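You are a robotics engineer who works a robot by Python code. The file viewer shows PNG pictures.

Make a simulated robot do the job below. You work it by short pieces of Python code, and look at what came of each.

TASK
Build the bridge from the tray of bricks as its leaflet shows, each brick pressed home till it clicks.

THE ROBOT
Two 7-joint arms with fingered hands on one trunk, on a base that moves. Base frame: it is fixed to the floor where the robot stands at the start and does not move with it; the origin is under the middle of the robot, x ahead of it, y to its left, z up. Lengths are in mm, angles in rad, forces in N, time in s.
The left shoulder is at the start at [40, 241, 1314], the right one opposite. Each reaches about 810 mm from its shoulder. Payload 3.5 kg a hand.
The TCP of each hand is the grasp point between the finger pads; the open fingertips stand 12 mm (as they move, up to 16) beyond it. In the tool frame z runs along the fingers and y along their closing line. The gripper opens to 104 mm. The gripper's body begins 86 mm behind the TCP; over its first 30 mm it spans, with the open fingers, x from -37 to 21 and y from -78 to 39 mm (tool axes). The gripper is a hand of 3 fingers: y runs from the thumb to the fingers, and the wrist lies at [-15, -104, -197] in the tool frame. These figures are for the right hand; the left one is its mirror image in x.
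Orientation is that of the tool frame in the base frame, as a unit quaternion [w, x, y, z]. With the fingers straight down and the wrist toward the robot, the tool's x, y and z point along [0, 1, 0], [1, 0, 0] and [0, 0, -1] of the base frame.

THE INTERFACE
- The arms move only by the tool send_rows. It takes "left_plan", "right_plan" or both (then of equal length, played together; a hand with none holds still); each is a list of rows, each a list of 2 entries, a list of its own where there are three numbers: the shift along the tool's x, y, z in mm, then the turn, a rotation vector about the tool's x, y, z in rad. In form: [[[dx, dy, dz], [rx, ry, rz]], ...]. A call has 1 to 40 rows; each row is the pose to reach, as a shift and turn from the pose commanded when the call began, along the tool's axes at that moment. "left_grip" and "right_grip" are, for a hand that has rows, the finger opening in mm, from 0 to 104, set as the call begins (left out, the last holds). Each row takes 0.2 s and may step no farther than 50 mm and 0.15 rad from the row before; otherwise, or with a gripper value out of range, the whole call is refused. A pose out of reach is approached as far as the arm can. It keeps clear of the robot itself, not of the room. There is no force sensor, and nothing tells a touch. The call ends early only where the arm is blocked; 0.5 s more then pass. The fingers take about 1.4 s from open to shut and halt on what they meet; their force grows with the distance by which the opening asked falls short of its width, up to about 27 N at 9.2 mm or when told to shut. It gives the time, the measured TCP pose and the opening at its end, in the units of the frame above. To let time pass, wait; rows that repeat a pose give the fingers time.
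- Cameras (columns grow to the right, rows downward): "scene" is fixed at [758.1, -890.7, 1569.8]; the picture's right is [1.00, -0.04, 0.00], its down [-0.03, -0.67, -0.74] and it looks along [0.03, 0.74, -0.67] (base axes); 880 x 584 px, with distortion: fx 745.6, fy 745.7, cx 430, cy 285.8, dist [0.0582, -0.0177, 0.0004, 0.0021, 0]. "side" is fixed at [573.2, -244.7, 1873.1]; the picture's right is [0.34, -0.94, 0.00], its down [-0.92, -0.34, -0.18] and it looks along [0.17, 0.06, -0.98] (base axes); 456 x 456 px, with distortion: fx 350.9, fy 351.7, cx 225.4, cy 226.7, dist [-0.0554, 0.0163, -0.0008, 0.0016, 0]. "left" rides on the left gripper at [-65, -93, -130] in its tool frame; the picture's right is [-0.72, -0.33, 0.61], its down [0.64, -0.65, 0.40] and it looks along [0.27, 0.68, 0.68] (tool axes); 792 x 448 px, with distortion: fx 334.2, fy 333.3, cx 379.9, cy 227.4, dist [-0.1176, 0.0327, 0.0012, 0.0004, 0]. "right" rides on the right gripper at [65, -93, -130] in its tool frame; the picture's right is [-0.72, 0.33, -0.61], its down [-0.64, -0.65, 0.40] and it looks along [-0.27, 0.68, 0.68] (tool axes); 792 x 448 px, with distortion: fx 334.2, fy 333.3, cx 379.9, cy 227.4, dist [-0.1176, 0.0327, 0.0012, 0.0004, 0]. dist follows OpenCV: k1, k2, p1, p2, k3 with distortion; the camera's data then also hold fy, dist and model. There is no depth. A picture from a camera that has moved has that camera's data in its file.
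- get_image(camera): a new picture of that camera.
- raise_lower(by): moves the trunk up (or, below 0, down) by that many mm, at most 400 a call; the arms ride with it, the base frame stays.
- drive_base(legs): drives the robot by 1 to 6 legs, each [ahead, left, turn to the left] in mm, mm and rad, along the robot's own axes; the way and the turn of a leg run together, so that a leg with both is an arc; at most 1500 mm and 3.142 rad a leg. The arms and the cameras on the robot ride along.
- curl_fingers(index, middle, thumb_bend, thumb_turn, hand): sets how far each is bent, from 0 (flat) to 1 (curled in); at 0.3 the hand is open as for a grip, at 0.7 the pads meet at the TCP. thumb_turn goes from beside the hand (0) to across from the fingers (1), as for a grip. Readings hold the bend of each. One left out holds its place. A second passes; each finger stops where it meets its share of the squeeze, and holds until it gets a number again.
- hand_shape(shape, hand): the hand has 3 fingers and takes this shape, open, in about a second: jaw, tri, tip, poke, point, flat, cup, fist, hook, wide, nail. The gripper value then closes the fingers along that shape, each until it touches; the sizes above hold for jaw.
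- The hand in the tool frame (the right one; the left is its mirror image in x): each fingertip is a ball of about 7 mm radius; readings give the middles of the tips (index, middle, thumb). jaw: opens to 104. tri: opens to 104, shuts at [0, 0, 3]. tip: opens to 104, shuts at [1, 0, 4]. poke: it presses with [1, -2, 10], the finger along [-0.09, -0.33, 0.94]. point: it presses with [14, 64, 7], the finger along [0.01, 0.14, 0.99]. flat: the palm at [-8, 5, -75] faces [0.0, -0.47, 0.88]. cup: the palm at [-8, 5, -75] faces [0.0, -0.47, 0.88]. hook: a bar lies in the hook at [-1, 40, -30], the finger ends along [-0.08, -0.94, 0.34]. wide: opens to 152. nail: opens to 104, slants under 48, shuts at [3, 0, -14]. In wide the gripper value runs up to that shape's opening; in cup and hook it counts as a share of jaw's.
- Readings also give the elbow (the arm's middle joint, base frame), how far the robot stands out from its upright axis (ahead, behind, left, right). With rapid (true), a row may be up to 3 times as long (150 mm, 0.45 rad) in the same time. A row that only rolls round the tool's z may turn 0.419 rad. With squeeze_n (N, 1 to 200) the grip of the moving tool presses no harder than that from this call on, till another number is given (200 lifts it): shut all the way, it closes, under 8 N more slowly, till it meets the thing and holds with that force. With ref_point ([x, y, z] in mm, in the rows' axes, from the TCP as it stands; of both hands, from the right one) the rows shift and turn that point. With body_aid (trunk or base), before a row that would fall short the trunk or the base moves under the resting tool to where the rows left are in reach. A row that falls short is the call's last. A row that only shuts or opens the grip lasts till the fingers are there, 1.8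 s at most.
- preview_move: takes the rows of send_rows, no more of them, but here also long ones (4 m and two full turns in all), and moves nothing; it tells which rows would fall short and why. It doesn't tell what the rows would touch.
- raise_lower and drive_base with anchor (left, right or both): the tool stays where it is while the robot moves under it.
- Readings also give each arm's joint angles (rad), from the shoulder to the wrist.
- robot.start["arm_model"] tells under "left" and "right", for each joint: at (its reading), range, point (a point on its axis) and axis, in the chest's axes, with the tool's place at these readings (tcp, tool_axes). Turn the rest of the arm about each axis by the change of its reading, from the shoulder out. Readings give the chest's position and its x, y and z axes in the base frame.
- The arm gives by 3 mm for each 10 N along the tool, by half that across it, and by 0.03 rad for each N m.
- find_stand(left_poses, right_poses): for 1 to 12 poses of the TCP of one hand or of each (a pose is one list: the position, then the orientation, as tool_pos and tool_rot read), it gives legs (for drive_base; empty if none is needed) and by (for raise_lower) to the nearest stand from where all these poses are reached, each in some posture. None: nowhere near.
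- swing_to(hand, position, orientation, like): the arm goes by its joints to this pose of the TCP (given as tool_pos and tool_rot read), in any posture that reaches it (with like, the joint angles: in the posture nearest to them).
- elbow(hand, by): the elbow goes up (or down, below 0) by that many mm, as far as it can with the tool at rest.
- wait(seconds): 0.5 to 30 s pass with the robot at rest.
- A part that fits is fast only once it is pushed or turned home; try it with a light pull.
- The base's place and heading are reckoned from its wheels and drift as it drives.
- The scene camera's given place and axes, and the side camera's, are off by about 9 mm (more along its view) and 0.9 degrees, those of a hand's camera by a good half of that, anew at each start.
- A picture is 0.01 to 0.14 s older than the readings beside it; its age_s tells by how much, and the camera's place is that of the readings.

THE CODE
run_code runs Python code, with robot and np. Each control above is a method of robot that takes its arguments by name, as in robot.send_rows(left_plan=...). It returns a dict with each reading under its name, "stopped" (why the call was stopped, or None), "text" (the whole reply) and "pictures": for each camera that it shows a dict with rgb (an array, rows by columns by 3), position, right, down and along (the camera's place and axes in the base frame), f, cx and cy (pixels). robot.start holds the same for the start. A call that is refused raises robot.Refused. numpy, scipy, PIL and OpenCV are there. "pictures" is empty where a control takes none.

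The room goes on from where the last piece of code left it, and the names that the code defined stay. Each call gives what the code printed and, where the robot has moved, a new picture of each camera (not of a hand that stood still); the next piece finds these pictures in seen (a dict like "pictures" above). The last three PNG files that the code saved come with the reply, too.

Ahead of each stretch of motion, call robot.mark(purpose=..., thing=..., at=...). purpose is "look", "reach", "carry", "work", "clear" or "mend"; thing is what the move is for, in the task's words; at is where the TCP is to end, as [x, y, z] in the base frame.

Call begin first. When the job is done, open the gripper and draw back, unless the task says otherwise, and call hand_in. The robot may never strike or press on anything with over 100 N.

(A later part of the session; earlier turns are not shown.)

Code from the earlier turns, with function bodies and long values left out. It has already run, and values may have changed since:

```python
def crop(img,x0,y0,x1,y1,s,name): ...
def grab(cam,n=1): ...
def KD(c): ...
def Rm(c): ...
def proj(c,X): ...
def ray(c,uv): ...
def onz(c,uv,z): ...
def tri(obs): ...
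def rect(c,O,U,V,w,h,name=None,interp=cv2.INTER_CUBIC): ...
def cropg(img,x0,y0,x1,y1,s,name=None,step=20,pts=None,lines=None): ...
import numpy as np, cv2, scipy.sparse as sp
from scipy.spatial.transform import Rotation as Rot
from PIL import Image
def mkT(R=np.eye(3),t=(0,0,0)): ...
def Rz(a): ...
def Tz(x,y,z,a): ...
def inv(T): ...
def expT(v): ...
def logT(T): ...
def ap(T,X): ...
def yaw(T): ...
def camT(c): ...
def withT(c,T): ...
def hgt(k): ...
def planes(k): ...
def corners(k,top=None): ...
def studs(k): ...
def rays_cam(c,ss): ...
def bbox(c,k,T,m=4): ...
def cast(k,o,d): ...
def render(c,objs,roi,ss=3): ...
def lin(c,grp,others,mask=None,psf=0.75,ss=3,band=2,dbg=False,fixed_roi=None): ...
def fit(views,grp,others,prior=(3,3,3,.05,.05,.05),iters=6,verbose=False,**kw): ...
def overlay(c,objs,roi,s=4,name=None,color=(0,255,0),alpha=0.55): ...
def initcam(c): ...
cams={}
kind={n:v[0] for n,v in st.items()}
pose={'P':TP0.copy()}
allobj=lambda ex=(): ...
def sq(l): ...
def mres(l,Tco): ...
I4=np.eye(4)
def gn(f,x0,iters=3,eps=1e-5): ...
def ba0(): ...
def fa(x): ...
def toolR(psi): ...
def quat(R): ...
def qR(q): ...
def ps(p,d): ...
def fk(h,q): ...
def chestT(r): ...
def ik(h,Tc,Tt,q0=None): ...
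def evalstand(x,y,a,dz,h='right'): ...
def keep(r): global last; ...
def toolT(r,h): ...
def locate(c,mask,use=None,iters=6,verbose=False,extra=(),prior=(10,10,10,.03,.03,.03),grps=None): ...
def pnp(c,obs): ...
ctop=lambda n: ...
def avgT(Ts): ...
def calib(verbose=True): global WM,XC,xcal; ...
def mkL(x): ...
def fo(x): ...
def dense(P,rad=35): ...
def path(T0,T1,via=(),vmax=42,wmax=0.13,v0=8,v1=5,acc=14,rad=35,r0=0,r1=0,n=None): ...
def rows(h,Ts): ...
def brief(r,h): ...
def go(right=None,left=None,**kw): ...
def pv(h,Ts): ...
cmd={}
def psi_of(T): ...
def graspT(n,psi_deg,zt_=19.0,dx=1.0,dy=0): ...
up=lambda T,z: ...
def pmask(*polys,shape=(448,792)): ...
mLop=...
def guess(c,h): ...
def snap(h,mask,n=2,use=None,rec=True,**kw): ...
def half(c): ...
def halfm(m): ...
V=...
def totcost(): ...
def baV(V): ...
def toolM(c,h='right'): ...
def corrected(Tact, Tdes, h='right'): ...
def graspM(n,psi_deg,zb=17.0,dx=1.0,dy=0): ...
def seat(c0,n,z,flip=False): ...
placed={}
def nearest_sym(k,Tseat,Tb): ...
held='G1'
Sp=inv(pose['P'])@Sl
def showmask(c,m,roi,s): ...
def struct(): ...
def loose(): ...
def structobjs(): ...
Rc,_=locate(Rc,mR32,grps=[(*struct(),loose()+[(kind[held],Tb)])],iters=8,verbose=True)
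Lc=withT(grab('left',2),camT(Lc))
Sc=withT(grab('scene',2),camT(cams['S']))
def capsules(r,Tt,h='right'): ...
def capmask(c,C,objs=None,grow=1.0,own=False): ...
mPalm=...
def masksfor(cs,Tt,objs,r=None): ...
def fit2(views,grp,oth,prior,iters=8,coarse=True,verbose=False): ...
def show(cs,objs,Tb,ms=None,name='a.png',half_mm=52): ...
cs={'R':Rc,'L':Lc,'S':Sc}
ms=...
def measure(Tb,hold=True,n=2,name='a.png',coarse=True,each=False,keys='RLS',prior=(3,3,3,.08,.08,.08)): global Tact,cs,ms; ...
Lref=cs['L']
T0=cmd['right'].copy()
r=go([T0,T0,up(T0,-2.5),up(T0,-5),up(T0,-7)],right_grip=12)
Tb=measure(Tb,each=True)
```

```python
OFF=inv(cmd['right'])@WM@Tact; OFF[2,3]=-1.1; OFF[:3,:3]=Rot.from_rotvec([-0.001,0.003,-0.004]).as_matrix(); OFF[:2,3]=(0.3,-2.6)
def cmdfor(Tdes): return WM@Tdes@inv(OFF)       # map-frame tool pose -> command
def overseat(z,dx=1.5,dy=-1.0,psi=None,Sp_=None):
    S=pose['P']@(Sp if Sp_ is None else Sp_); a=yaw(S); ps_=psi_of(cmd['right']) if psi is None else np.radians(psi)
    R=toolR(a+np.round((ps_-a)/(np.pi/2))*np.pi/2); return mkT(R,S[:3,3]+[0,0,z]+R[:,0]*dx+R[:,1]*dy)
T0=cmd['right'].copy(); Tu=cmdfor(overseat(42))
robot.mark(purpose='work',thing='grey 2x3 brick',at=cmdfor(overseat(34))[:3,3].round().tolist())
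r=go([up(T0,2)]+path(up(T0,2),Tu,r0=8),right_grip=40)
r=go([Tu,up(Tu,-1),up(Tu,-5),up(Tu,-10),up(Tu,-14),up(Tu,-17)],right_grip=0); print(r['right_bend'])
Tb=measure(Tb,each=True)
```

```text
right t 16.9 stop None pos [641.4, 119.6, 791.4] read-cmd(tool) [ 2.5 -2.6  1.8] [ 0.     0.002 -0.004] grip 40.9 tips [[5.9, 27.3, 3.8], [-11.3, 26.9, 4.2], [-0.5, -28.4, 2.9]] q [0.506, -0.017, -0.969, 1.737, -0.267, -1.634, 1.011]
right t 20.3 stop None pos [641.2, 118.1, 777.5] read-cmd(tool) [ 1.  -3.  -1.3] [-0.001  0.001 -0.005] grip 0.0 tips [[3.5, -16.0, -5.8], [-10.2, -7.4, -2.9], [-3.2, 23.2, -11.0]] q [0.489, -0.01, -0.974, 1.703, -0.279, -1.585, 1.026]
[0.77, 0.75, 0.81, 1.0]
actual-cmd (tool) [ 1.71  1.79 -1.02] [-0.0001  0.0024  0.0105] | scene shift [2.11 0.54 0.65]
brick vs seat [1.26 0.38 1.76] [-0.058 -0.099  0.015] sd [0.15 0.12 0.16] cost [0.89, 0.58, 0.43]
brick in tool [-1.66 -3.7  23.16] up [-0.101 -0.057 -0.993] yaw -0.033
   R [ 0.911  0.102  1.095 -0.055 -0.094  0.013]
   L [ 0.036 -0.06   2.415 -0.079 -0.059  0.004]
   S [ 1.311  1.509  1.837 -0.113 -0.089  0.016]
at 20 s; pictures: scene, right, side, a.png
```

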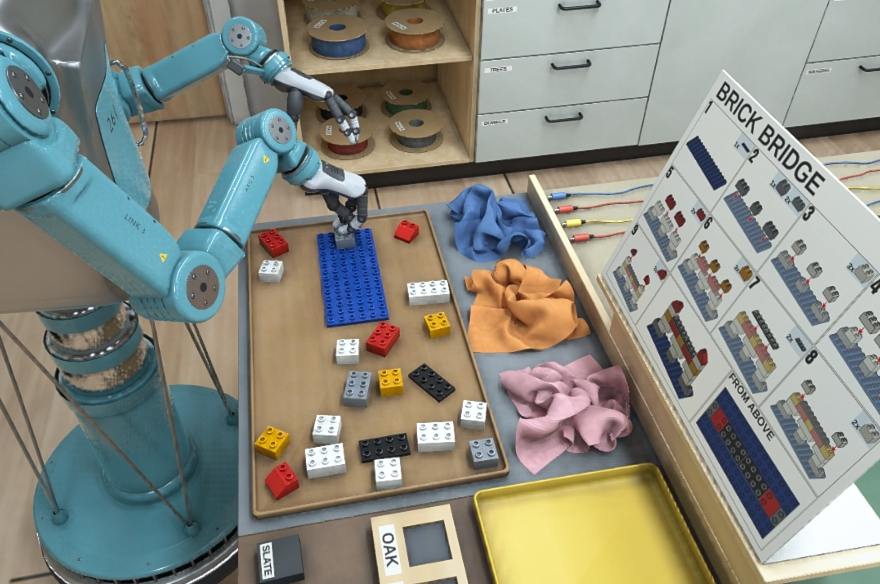

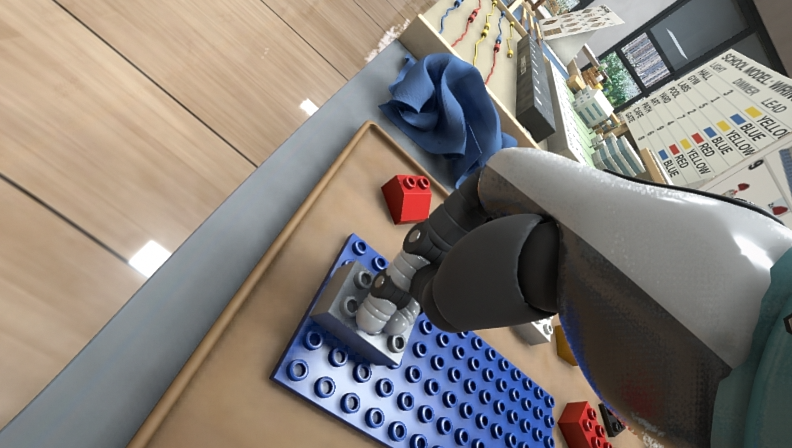

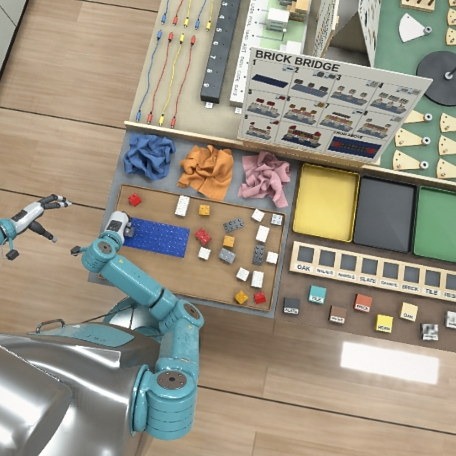

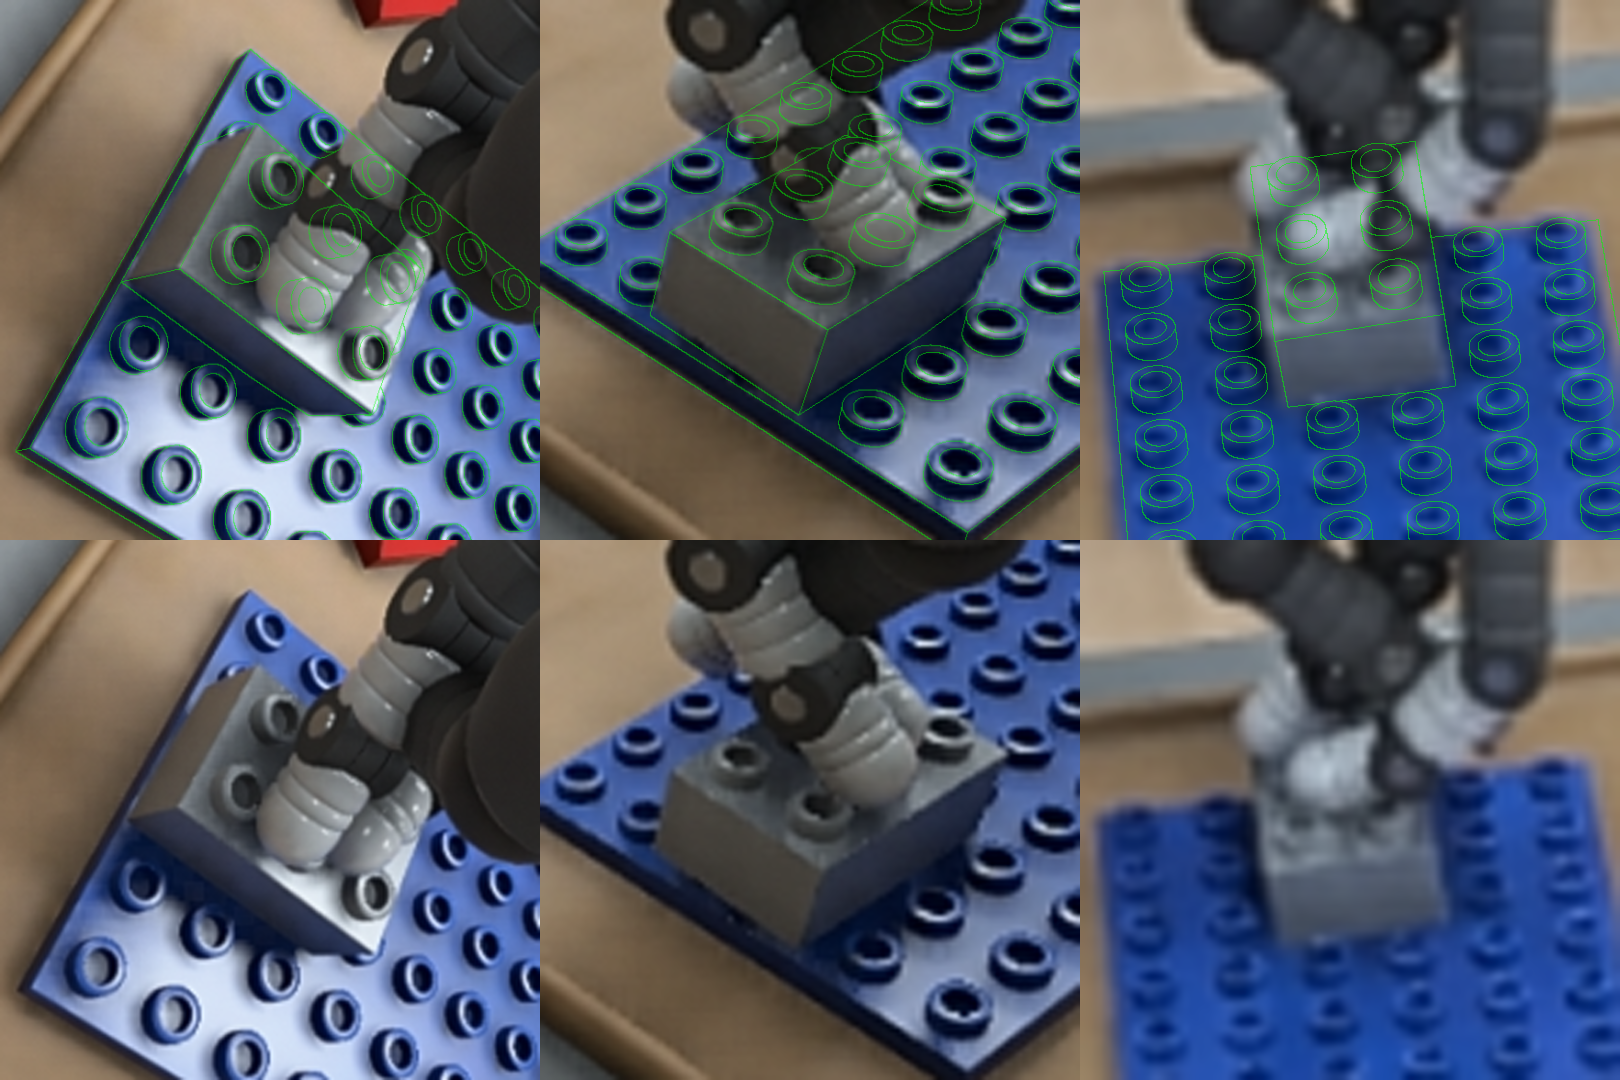

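```python
robot.mark(purpose='mend',thing='grey 2x3 brick',at=up(cmd['right'],26)[:3,3].round().tolist())
r=keep(robot.curl_fingers(index=0.78,middle=0.77,thumb_bend=0.81,hand='right')); print(r['right_bend'],r['right_fingertips'])
r=go(path(cmd['right'],up(cmd['right'],26)))
r=keep(robot.hand_shape(shape='poke',hand='right')); print(r['text'])
```

```text
[0.79, 0.77, 0.86, 1.0] [[3.9, -11.2, -10.7], [-10.7, -6.9, -9.5], [0.1, 19.0, -11.0]]
right t 22.9 stop None pos [641.5, 118.4, 803.6] read-cmd(tool) [ 1.3 -2.7 -1.4] [ 0.     0.002 -0.004] grip 15.5 tips [[4.1, -10.6, -10.6], [-10.0, -7.2, -10.0], [1.5, 20.2, -10.7]] q [0.522, -0.017, -0.967, 1.765, -0.257, -1.669, 1.002]
t: 24.5
left_tool_pos: [590.8, 291.8, 834.5]
left_tool_rot: [0.223, 0.699, 0.669, -0.119]
left_grip_width: 103.8
left_shape: jaw
left_bend: [0.3, 0.3, 0.3, 0.97]
left_fingertips: [[-6.0, 57.9, 2.5], [11.2, 58.6, 4.0], [-0.1, -59.6, 2.2]]
left_joint angles: [0.003, 0.3, 0.155, 2.089, 0.922, -1.241, -0.058]
left_elbow: [202.5, 335.4, 899.3]
right_tool_pos: [641.7, 118.5, 803.5]
right_tool_rot: [0.0, 0.655, 0.756, 0.0]
right_grip_width: 0.0
right_shape: poke
right_bend: [0.7, 0.9, 1.0, 0.94]
right_fingertips: [[2.6, 3.7, 3.9], [-9.4, -3.3, -42.1], [12.1, 0.8, -39.7]]
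right_joint angles: [0.522, -0.017, -0.967, 1.765, -0.257, -1.667, 1.002]
right_elbow: [458.2, -164.2, 913.5]
trunk travel left (down, up): [-285.0, 470.0]
robot x, y, heading: [220.8, 0.1, 0.227]
stands out: [504.0, 240.0, 393.0, 304.0]
chest position: [269.4, 8.3, 1190.6]
chest axes: [[0.9646, 0.2234, -0.1402], [-0.2256, 0.9742, 0.0], [0.1366, 0.0316, 0.9901]]
at 24 s; pictures: scene, right, side
```

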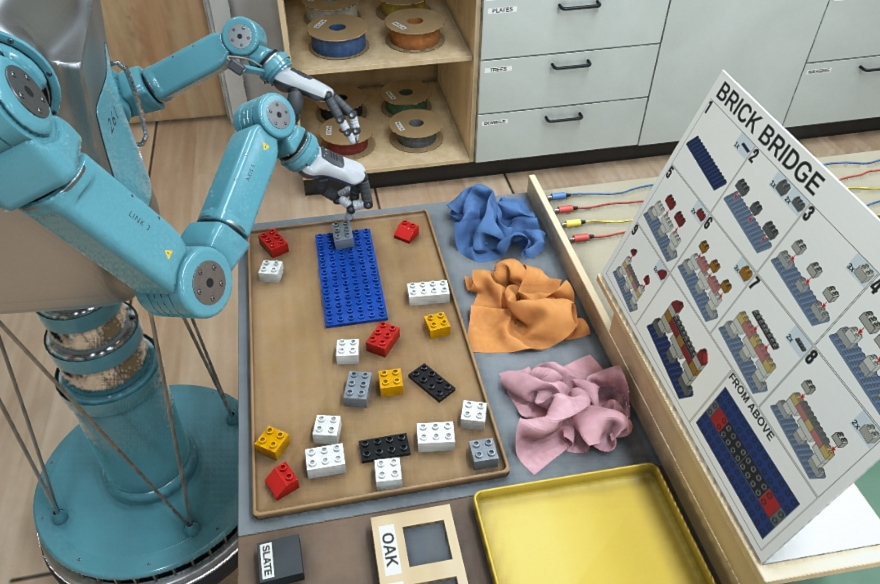

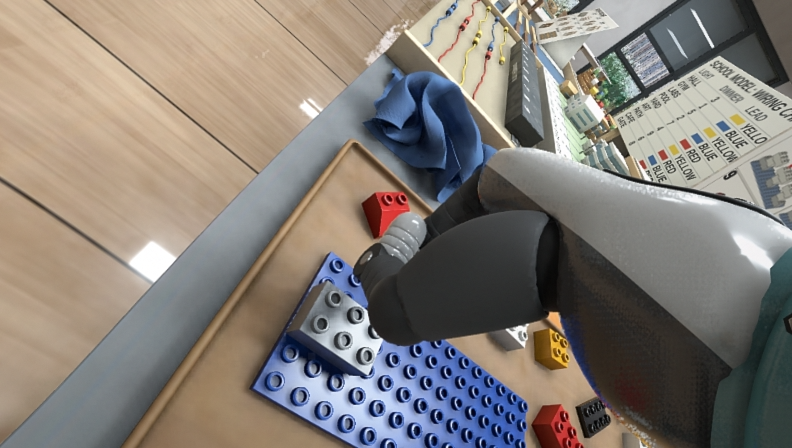

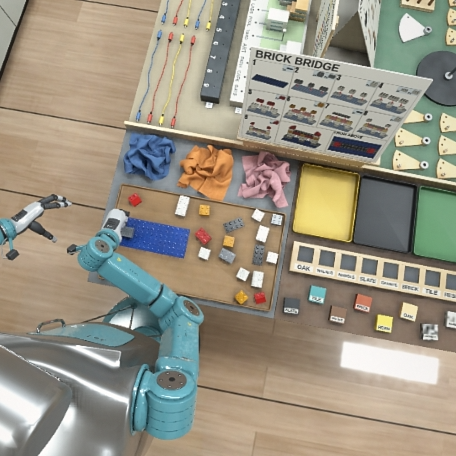

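```python
def capsules(r,Tt,h='right'):
    ti,tm,tt=[np.array(v) for v in r[h+'_fingertips']]; C=[]; sx=1 if h=='right' else -1
    for t,x in ((ti,11*sx),(tm,-12*sx)):
        o=t[1]-17
        if t[2]>-5:
            a=np.array([(t[0]*0.7+x*0.3),t[1]+10-0.1*o,t[2]-11]); b=np.array([x,36+0.55*o,-32])
        else: a=t+[0,10,8]; b=np.array([x,15,-28])
        c=np.array([x,24,-74]); C+=[(t,a,8),(a,b,9.5),(b,c,10.5)]
    o=tt[1]+18.5
    if tt[2]>-5: a=np.array([tt[0],tt[1]-7-0.25*o,tt[2]-17]); b=np.array([0,-34+0.4*o,-43])
    else: a=tt+[-5,-14,8]; b=np.array([3,-25,-48])
    c=np.array([0,-29,-82])
    C+=[(tt,a,8.5),(a,b,11),(b+[0,2,-8],c,17),((0,12,-90),(-8*sx,-48,-128),28),((-8*sx,-55,-140),(-15*sx,-104,-197),45),((68*sx,-100,-142),(-15*sx,-90,-170),19)]
    C=[(ap(Tt,a),ap(Tt,b),rr) for a,b,rr in C]
    el=ap(inv(WM),r[h+'_elbow']); C.append((ap(Tt,(-15*sx,-104,-197)),el,50)); C.append((el,el,60))
    return C
mPoke=pmask([(350,265),(375,238),(405,208),(490,143),(792,143),(792,448),(640,448),(560,335),(400,352),(365,325),(362,295)])
def measure(Tb,n=2,name='a.png',coarse=True,each=False,keys='RLS',prior=(3,3,3,.08,.08,.08),follow=True):
    """follow: the brick's first guess rides with the plate"""
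    global cs,ms,Tact,Lref
    cs={}; R_=grab('right',n); cs['R']=guess(R_,'right')
    if 'L' in keys: cs['L']=withT(grab('left',n),camT(Lref))
    cs['S']=withT(grab('scene',n),camT(cams['S']))
    def mk():
        hb=[(kind[held],Tb)] if held else []; ms=masksfor(cs,toolM(cs['R']),structobjs()+loose()+hb)
        if last['right_shape']=='poke': ms['R']|=mPoke
        return hb,ms
    hb,ms=mk(); P0=pose['P'].copy()
    Tp,Ls,_=fit2([(cs['S'],ms['S'])],struct(),loose()+hb,prior=(5,5,.002,1e-5,1e-5,.05),coarse=coarse)
    pose['P']=Tp; d=logT(inv(P0)@Tp); print('plate moved',d[:2].round(2),d[5].round(4),'cost',round(Ls[0]['cost'],2))
    if held and follow: Tb=Tp@inv(P0)@Tb
    hb,ms=mk()
    c2,_=locate(half(cs['R']),halfm(ms['R']),grps=[(*struct(),loose()+hb)],iters=8,prior=(3,3,3,.008,.008,.008)); cs['R']=withT(cs['R'],camT(c2))
    for it in range(2):
        hb,ms=mk()
        for k in cs:
            if k!='S': cs[k],_=locate(cs[k],ms[k],grps=[(*struct(),loose()+hb)],iters=6,prior=(3,3,3,.008,.008,.008) if k=='R' else (1,1,1,.002,.002,.002))
        if held: Tb,Ls,C=fit2([(cs[k],ms[k]) for k in cs if k in keys],(Tb,[(kind[held],I4)]),structobjs()+loose(),prior=prior,coarse=coarse and it==0)
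    Tact=toolM(cs['R']); d=logT(inv(cmd['right'])@WM@Tact)
    print('actual-cmd (tool)',d[:3].round(2),d[3:].round(4))
    if held:
        d=logT(inv(pose['P']@Sp)@Tb); print('brick vs seat',d[:3].round(2),d[3:].round(3),'sd',np.sqrt(np.diag(C))[:3].round(2),'cost',[round(l['cost'],2) for l in Ls if l])
        Ti=inv(Tact)@Tb; print('brick in tool',Ti[:3,3].round(2),'up',Ti[:3,2].round(3),'yaw',round(((yaw(Ti)+np.pi/4)%(np.pi/2))-np.pi/4,3))
        if each:
            for k in cs:
                T2,_,_=fit([(cs[k],ms[k])],(Tb,[(kind[held],I4)]),structobjs()+loose(),prior=(1,1,1,.03,.03,.03)); print('  ',k,logT(inv(pose['P']@Sp)@T2).round(3))
        show(cs,structobjs()+[(kind[held],Tb)],Tb,None,name)
    return Tb
np.set_printoptions(suppress=True,linewidth=160)
Tb=measure(Tb,each=True); Tb=measure(Tb,each=True)
```

```text
plate moved [-1.62  5.59] 0.0203 cost 0.24
actual-cmd (tool) [ 0.54 -2.29 -0.31] [ 0.0026  0.0025 -0.0039]
brick vs seat [-0.09 -0.26  2.1 ] [-0.091 -0.025  0.   ] sd [0.07 0.07 0.07] cost [1.18, 0.63, 0.39]
brick in tool [-3.44 -6.26 48.14] up [-0.027 -0.094 -0.995] yaw -0.022
   R [-0.211 -0.408  1.841 -0.092 -0.023  0.   ]
   L [-0.42  -0.431  1.846 -0.091 -0.023 -0.   ]
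   S [-0.257 -0.209  1.712 -0.104 -0.007 -0.011]
plate moved [-0.01 -0.02] -0.0005 cost 0.23
actual-cmd (tool) [ 0.53 -2.21 -0.31] [ 0.0027  0.0024 -0.0034]
brick vs seat [-0.08 -0.27  2.11] [-0.091 -0.025  0.   ] sd [0.07 0.07 0.07] cost [1.18, 0.59, 0.39]
brick in tool [-3.43 -6.26 48.12] up [-0.027 -0.094 -0.995] yaw -0.022
   R [-0.221 -0.419  1.829 -0.092 -0.023  0.   ]
   L [-0.399 -0.429  1.86  -0.091 -0.023 -0.   ]
   S [-0.262 -0.146  1.716 -0.106 -0.006 -0.01 ]
at 24 s; pictures: a.png
```

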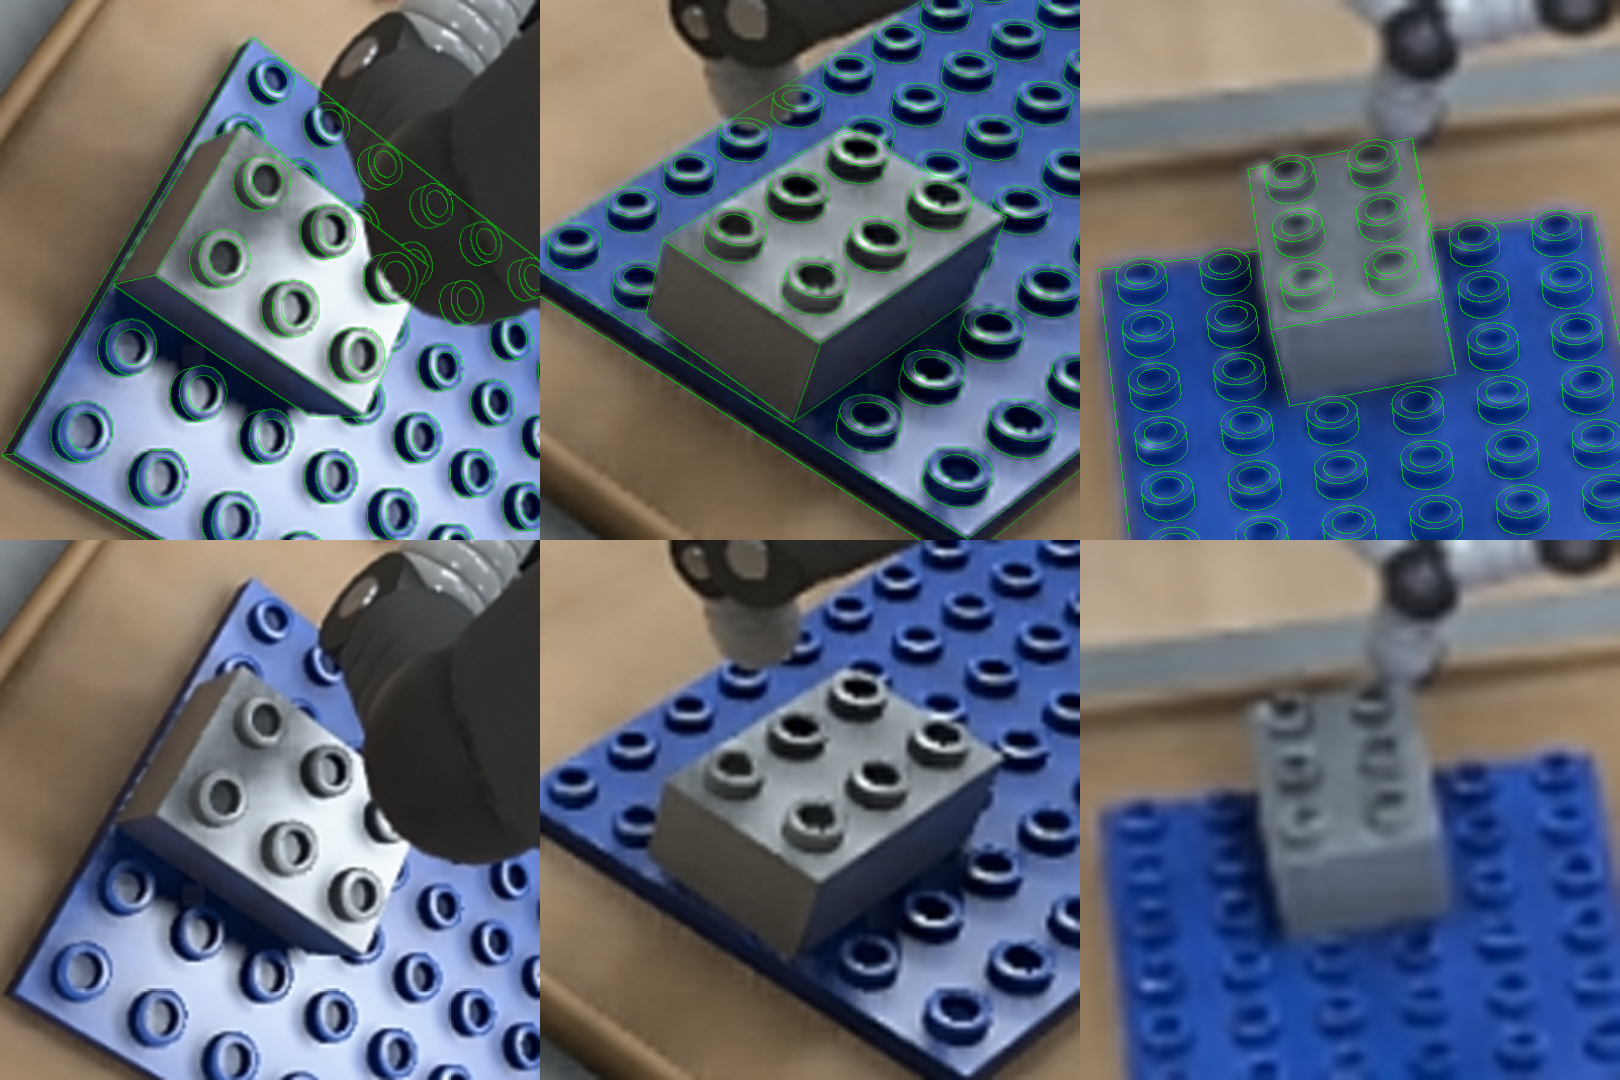

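```python
OFF=inv(cmd['right'])@WM@Tact
tipP=np.array([2.6,3.7,3.9])
def pokeT(z,px=0,py=0,psi=None):
    """tool pose with the index ball's middle over (px,py) of the seat; z = TCP height over the seat"""
    S=pose['P']@Sp; a=yaw(S); ps_=psi_of(cmd['right']) if psi is None else np.radians(psi)
    R=toolR(a+np.round((ps_-a)/(np.pi/2))*np.pi/2); return mkT(R,ap(S,(px,py,z))-R[:,0]*tipP[0]-R[:,1]*tipP[1])
Ta=cmdfor(pokeT(38,0,0.5)); Te=cmdfor(pokeT(24,0,0.5))
robot.mark(purpose='work',thing='grey 2x3 brick',at=cmdfor(pokeT(33))[:3,3].round().tolist())
r=go(path(cmd['right'],Ta,v1=5)+[up(Ta,-4),up(Ta,-8),up(Ta,-11.5),Te]); print(r['right_bend'])
Tb=measure(Tb,each=True)
```

```text
right t 26.0 stop None pos [633.4, 111.9, 782.7] read-cmd(tool) [ 2.  -0.8 -6.7] [-0.009  0.005 -0.004] grip 0.0 tips [[2.7, -2.3, 2.3], [-9.6, -2.4, -47.7], [5.5, -2.7, -40.9]] q [0.473, 0.023, -0.988, 1.772, -0.278, -1.6, 1.019]
[0.72, 0.93, 1.0, 1.0]
plate moved [-0.38 -0.02] -0.0007 cost 0.22
actual-cmd (tool) [ 0.26 -1.08 -7.7 ] [-0.0105  0.0093 -0.003 ]
brick vs seat [ 0.06 -0.01  1.53] [-0.084 -0.023  0.003] sd [0.1  0.1  0.11] cost [0.91, 0.59, 0.37]
brick in tool [ 2.33  2.79 29.92] up [-0.016 -0.07  -0.997] yaw -0.003
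   R [ 0.327  0.03   1.101 -0.073 -0.038  0.007]
   L [-0.564 -0.293  1.194 -0.088 -0.015  0.002]
   S [ 0.15   0.155  1.52  -0.109 -0.013  0.002]
at 26 s; pictures: scene, right, side, a.png
```

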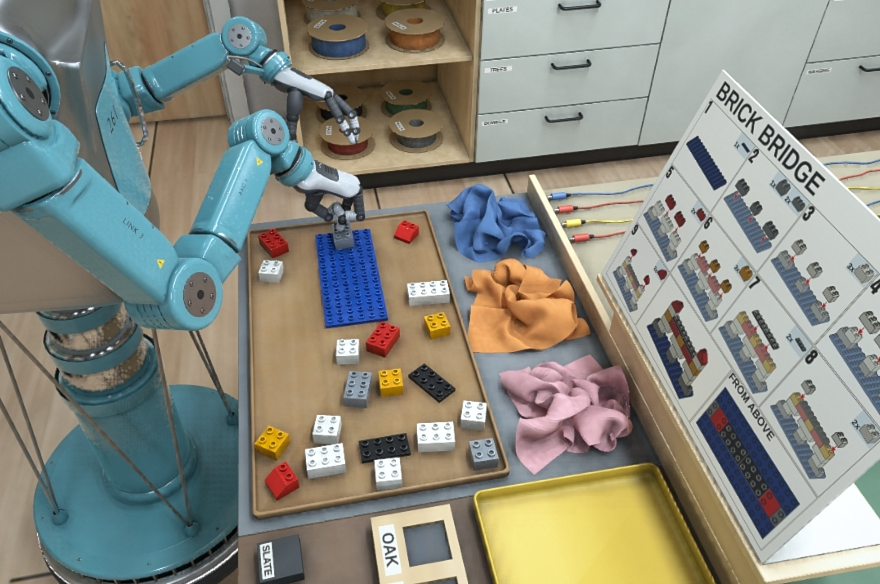

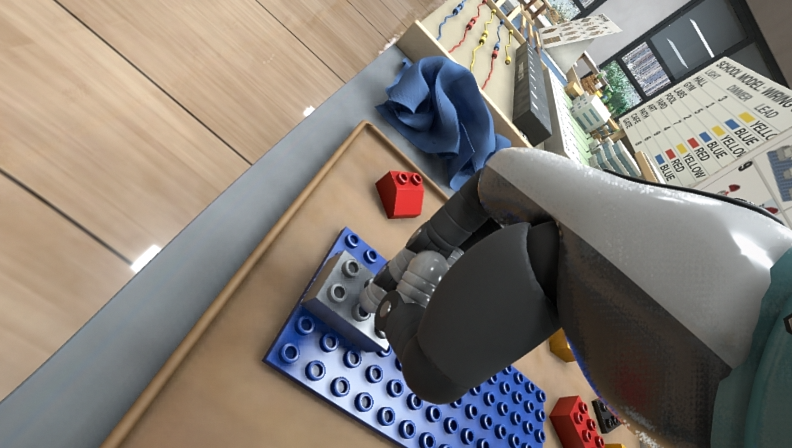

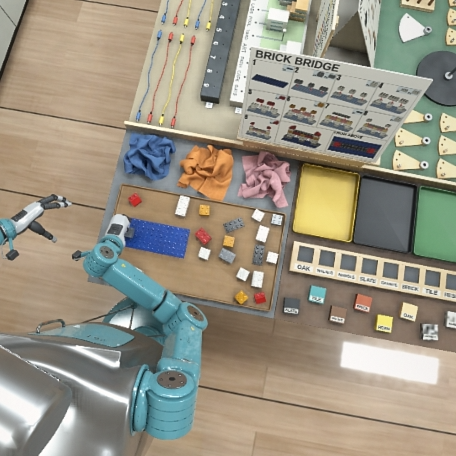

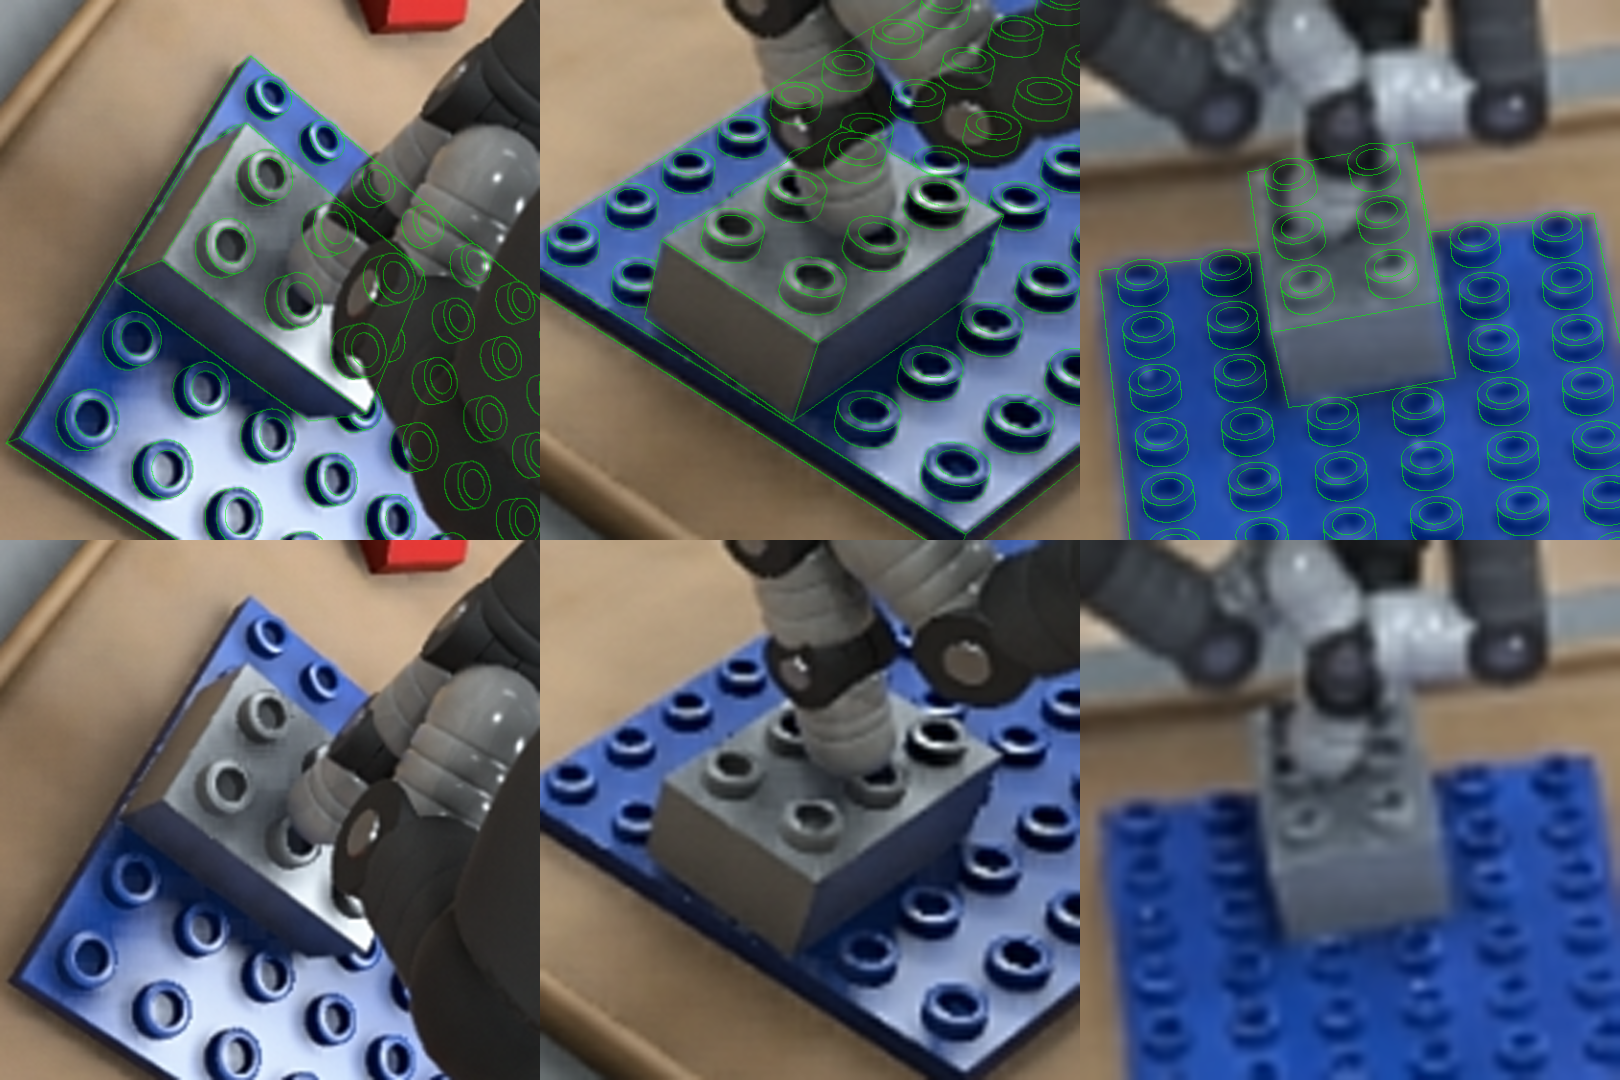

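```python
def pokeT(z,px=0,py=0,psi=None,pitch=0.25):
    """tool pose with the index ball's middle at (px,py,z) of the seat"""
    S=pose['P']@Sp; a=yaw(S); ps_=psi_of(cmd['right']) if psi is None else np.radians(psi)
    R=toolR(a+np.round((ps_-a)/(np.pi/2))*np.pi/2)@Rot.from_rotvec([-pitch,0,0]).as_matrix()
    return mkT(R,ap(S,(px,py,z))-R@tipP)
Ta=cmdfor(pokeT(35,0,-3.5)); print(inv(Ta)[:3,:3]@[0,0,-1])
T0=cmd['right'].copy(); Tu=up(T0,14)
robot.mark(purpose='work',thing='grey 2x3 brick',at=up(Ta,-6)[:3,3].round().tolist())
pl=[up(T0,7),Tu]+path(Tu,Ta)+[up(Ta,-5),up(Ta,-10),up(Ta,-15),up(Ta,-19),up(Ta,-21)]
r=go(pl); print(r['right_bend'])
Tb=measure(Tb,each=True)
```

```text
[ 0.00054338 -0.25129595  0.96791015]
right t 28.1 stop None pos [637.0, 111.7, 783.9] read-cmd(tool) [  1.6   3.2 -14.1] [-0.024  0.008  0.004] grip 0.0 tips [[1.2, 0.4, 3.4], [-9.6, -2.4, -47.7], [5.5, -2.7, -40.9]] q [0.428, 0.087, -1.133, 1.787, -0.559, -1.482, 1.189]
[0.71, 0.93, 1.0, 1.0]
plate moved [ 0.39 -1.11] -0.0071 cost 0.22
actual-cmd (tool) [  0.69   3.09 -14.36] [-0.0277  0.0122  0.0037]
brick vs seat [-0.04 -0.31 -0.19] [-0.003 -0.002  0.001] sd [0.08 0.1  0.09] cost [0.62, 0.63, 0.44]
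brick in tool [ 2.42 -7.42 31.19] up [ 0.01   0.274 -0.962] yaw -0.001
   R [-0.066 -0.592 -0.355 -0.008 -0.003  0.001]
   L [-0.29  -0.13  -0.354  0.01   0.002  0.001]
   S [-0.426 -0.268 -0.657  0.008 -0.    -0.003]
at 28 s; pictures: scene, right, side, a.png
```

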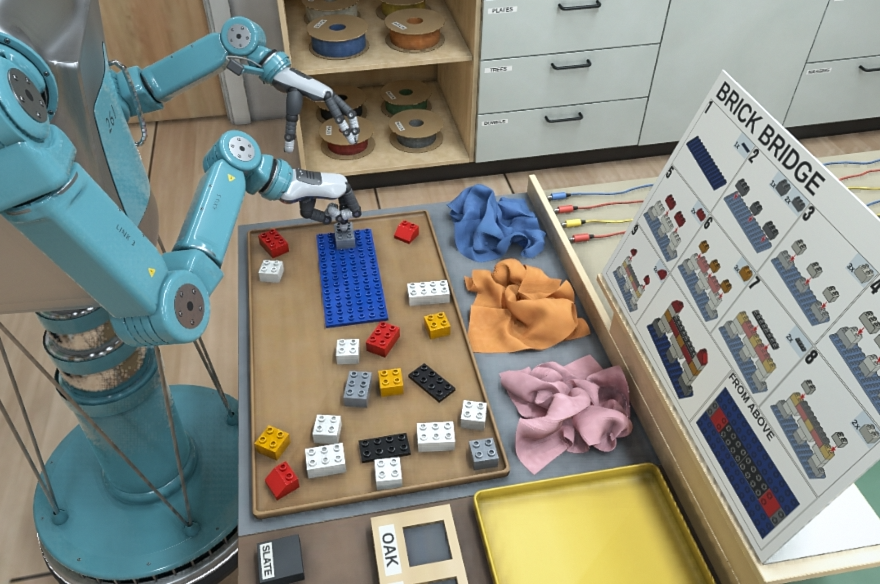

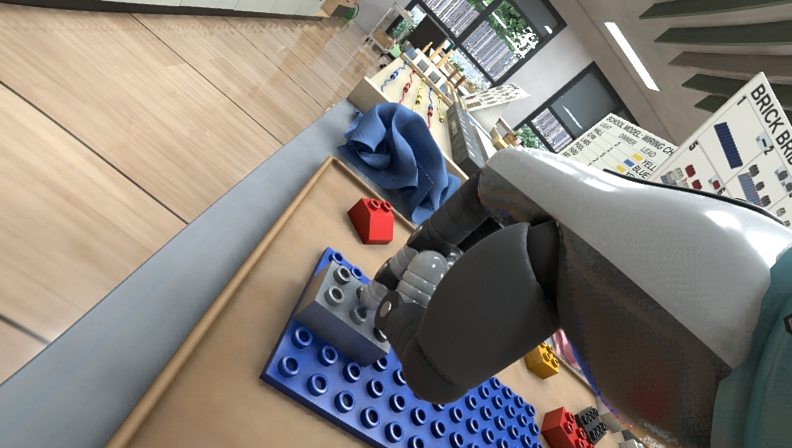

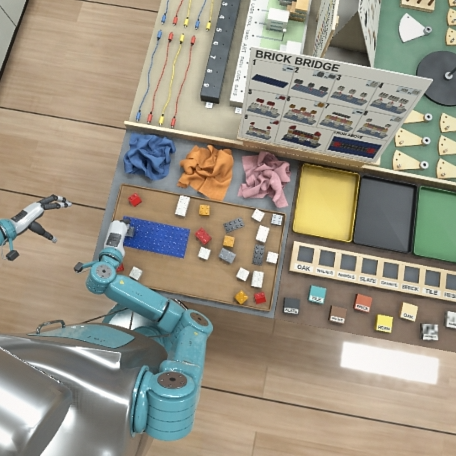

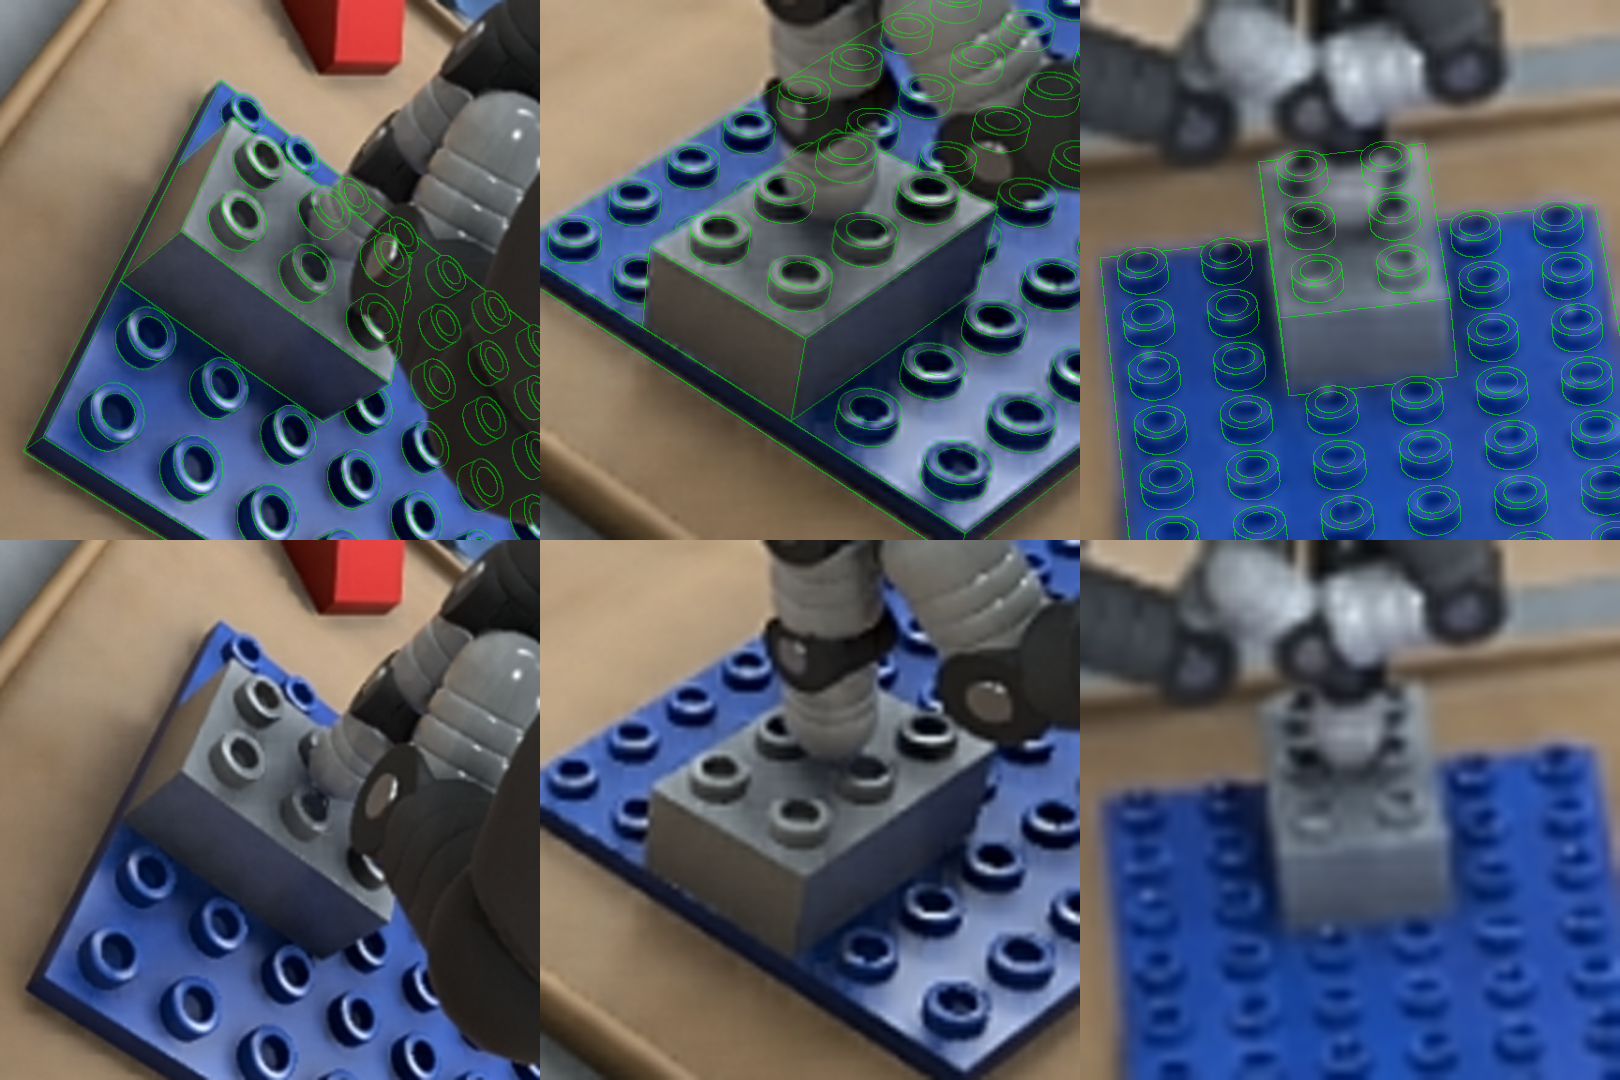

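```python
placed['G1']=Sp.copy(); 
zt=pose['G3'][2,3]
# height of the rim: rectify two views at trial heights and compare the position of the rim's crest
Pa=pose['G3']
def strip(c,T,z,x0,x1,y0,y1,s=8): return rect(c,ap(T,(x0,y0,z)),T[:3,0]/s,T[:3,1]/s,int((x1-x0)*s),int((y1-y0)*s))
Tr=Tz(*ap(Pa,(0,0,0)),yaw(pose['G3'])*0+np.radians(8.6))
ims=[]
for z in (0,4,8):
    row=[strip(V[k][0],Tr,z,5,55,385,425,8) for k in ('R2','L2','L1','S')]
    ims.append(np.hstack(row))
im=np.vstack(ims).copy()
for x in range(0,im.shape[1],40): cv2.line(im,(x,0),(x,10),(255,255,0),1)
Image.fromarray(im).save('a.png')
cropg(V['R2'][0]['rgb'],150,80,330,220,8,'b.png',10)
cropg(V['L2'][0]['rgb'],420,150,540,260,10,'c.png',10)
```

```text
at 28 s; pictures: a.png, b.png, c.png
```

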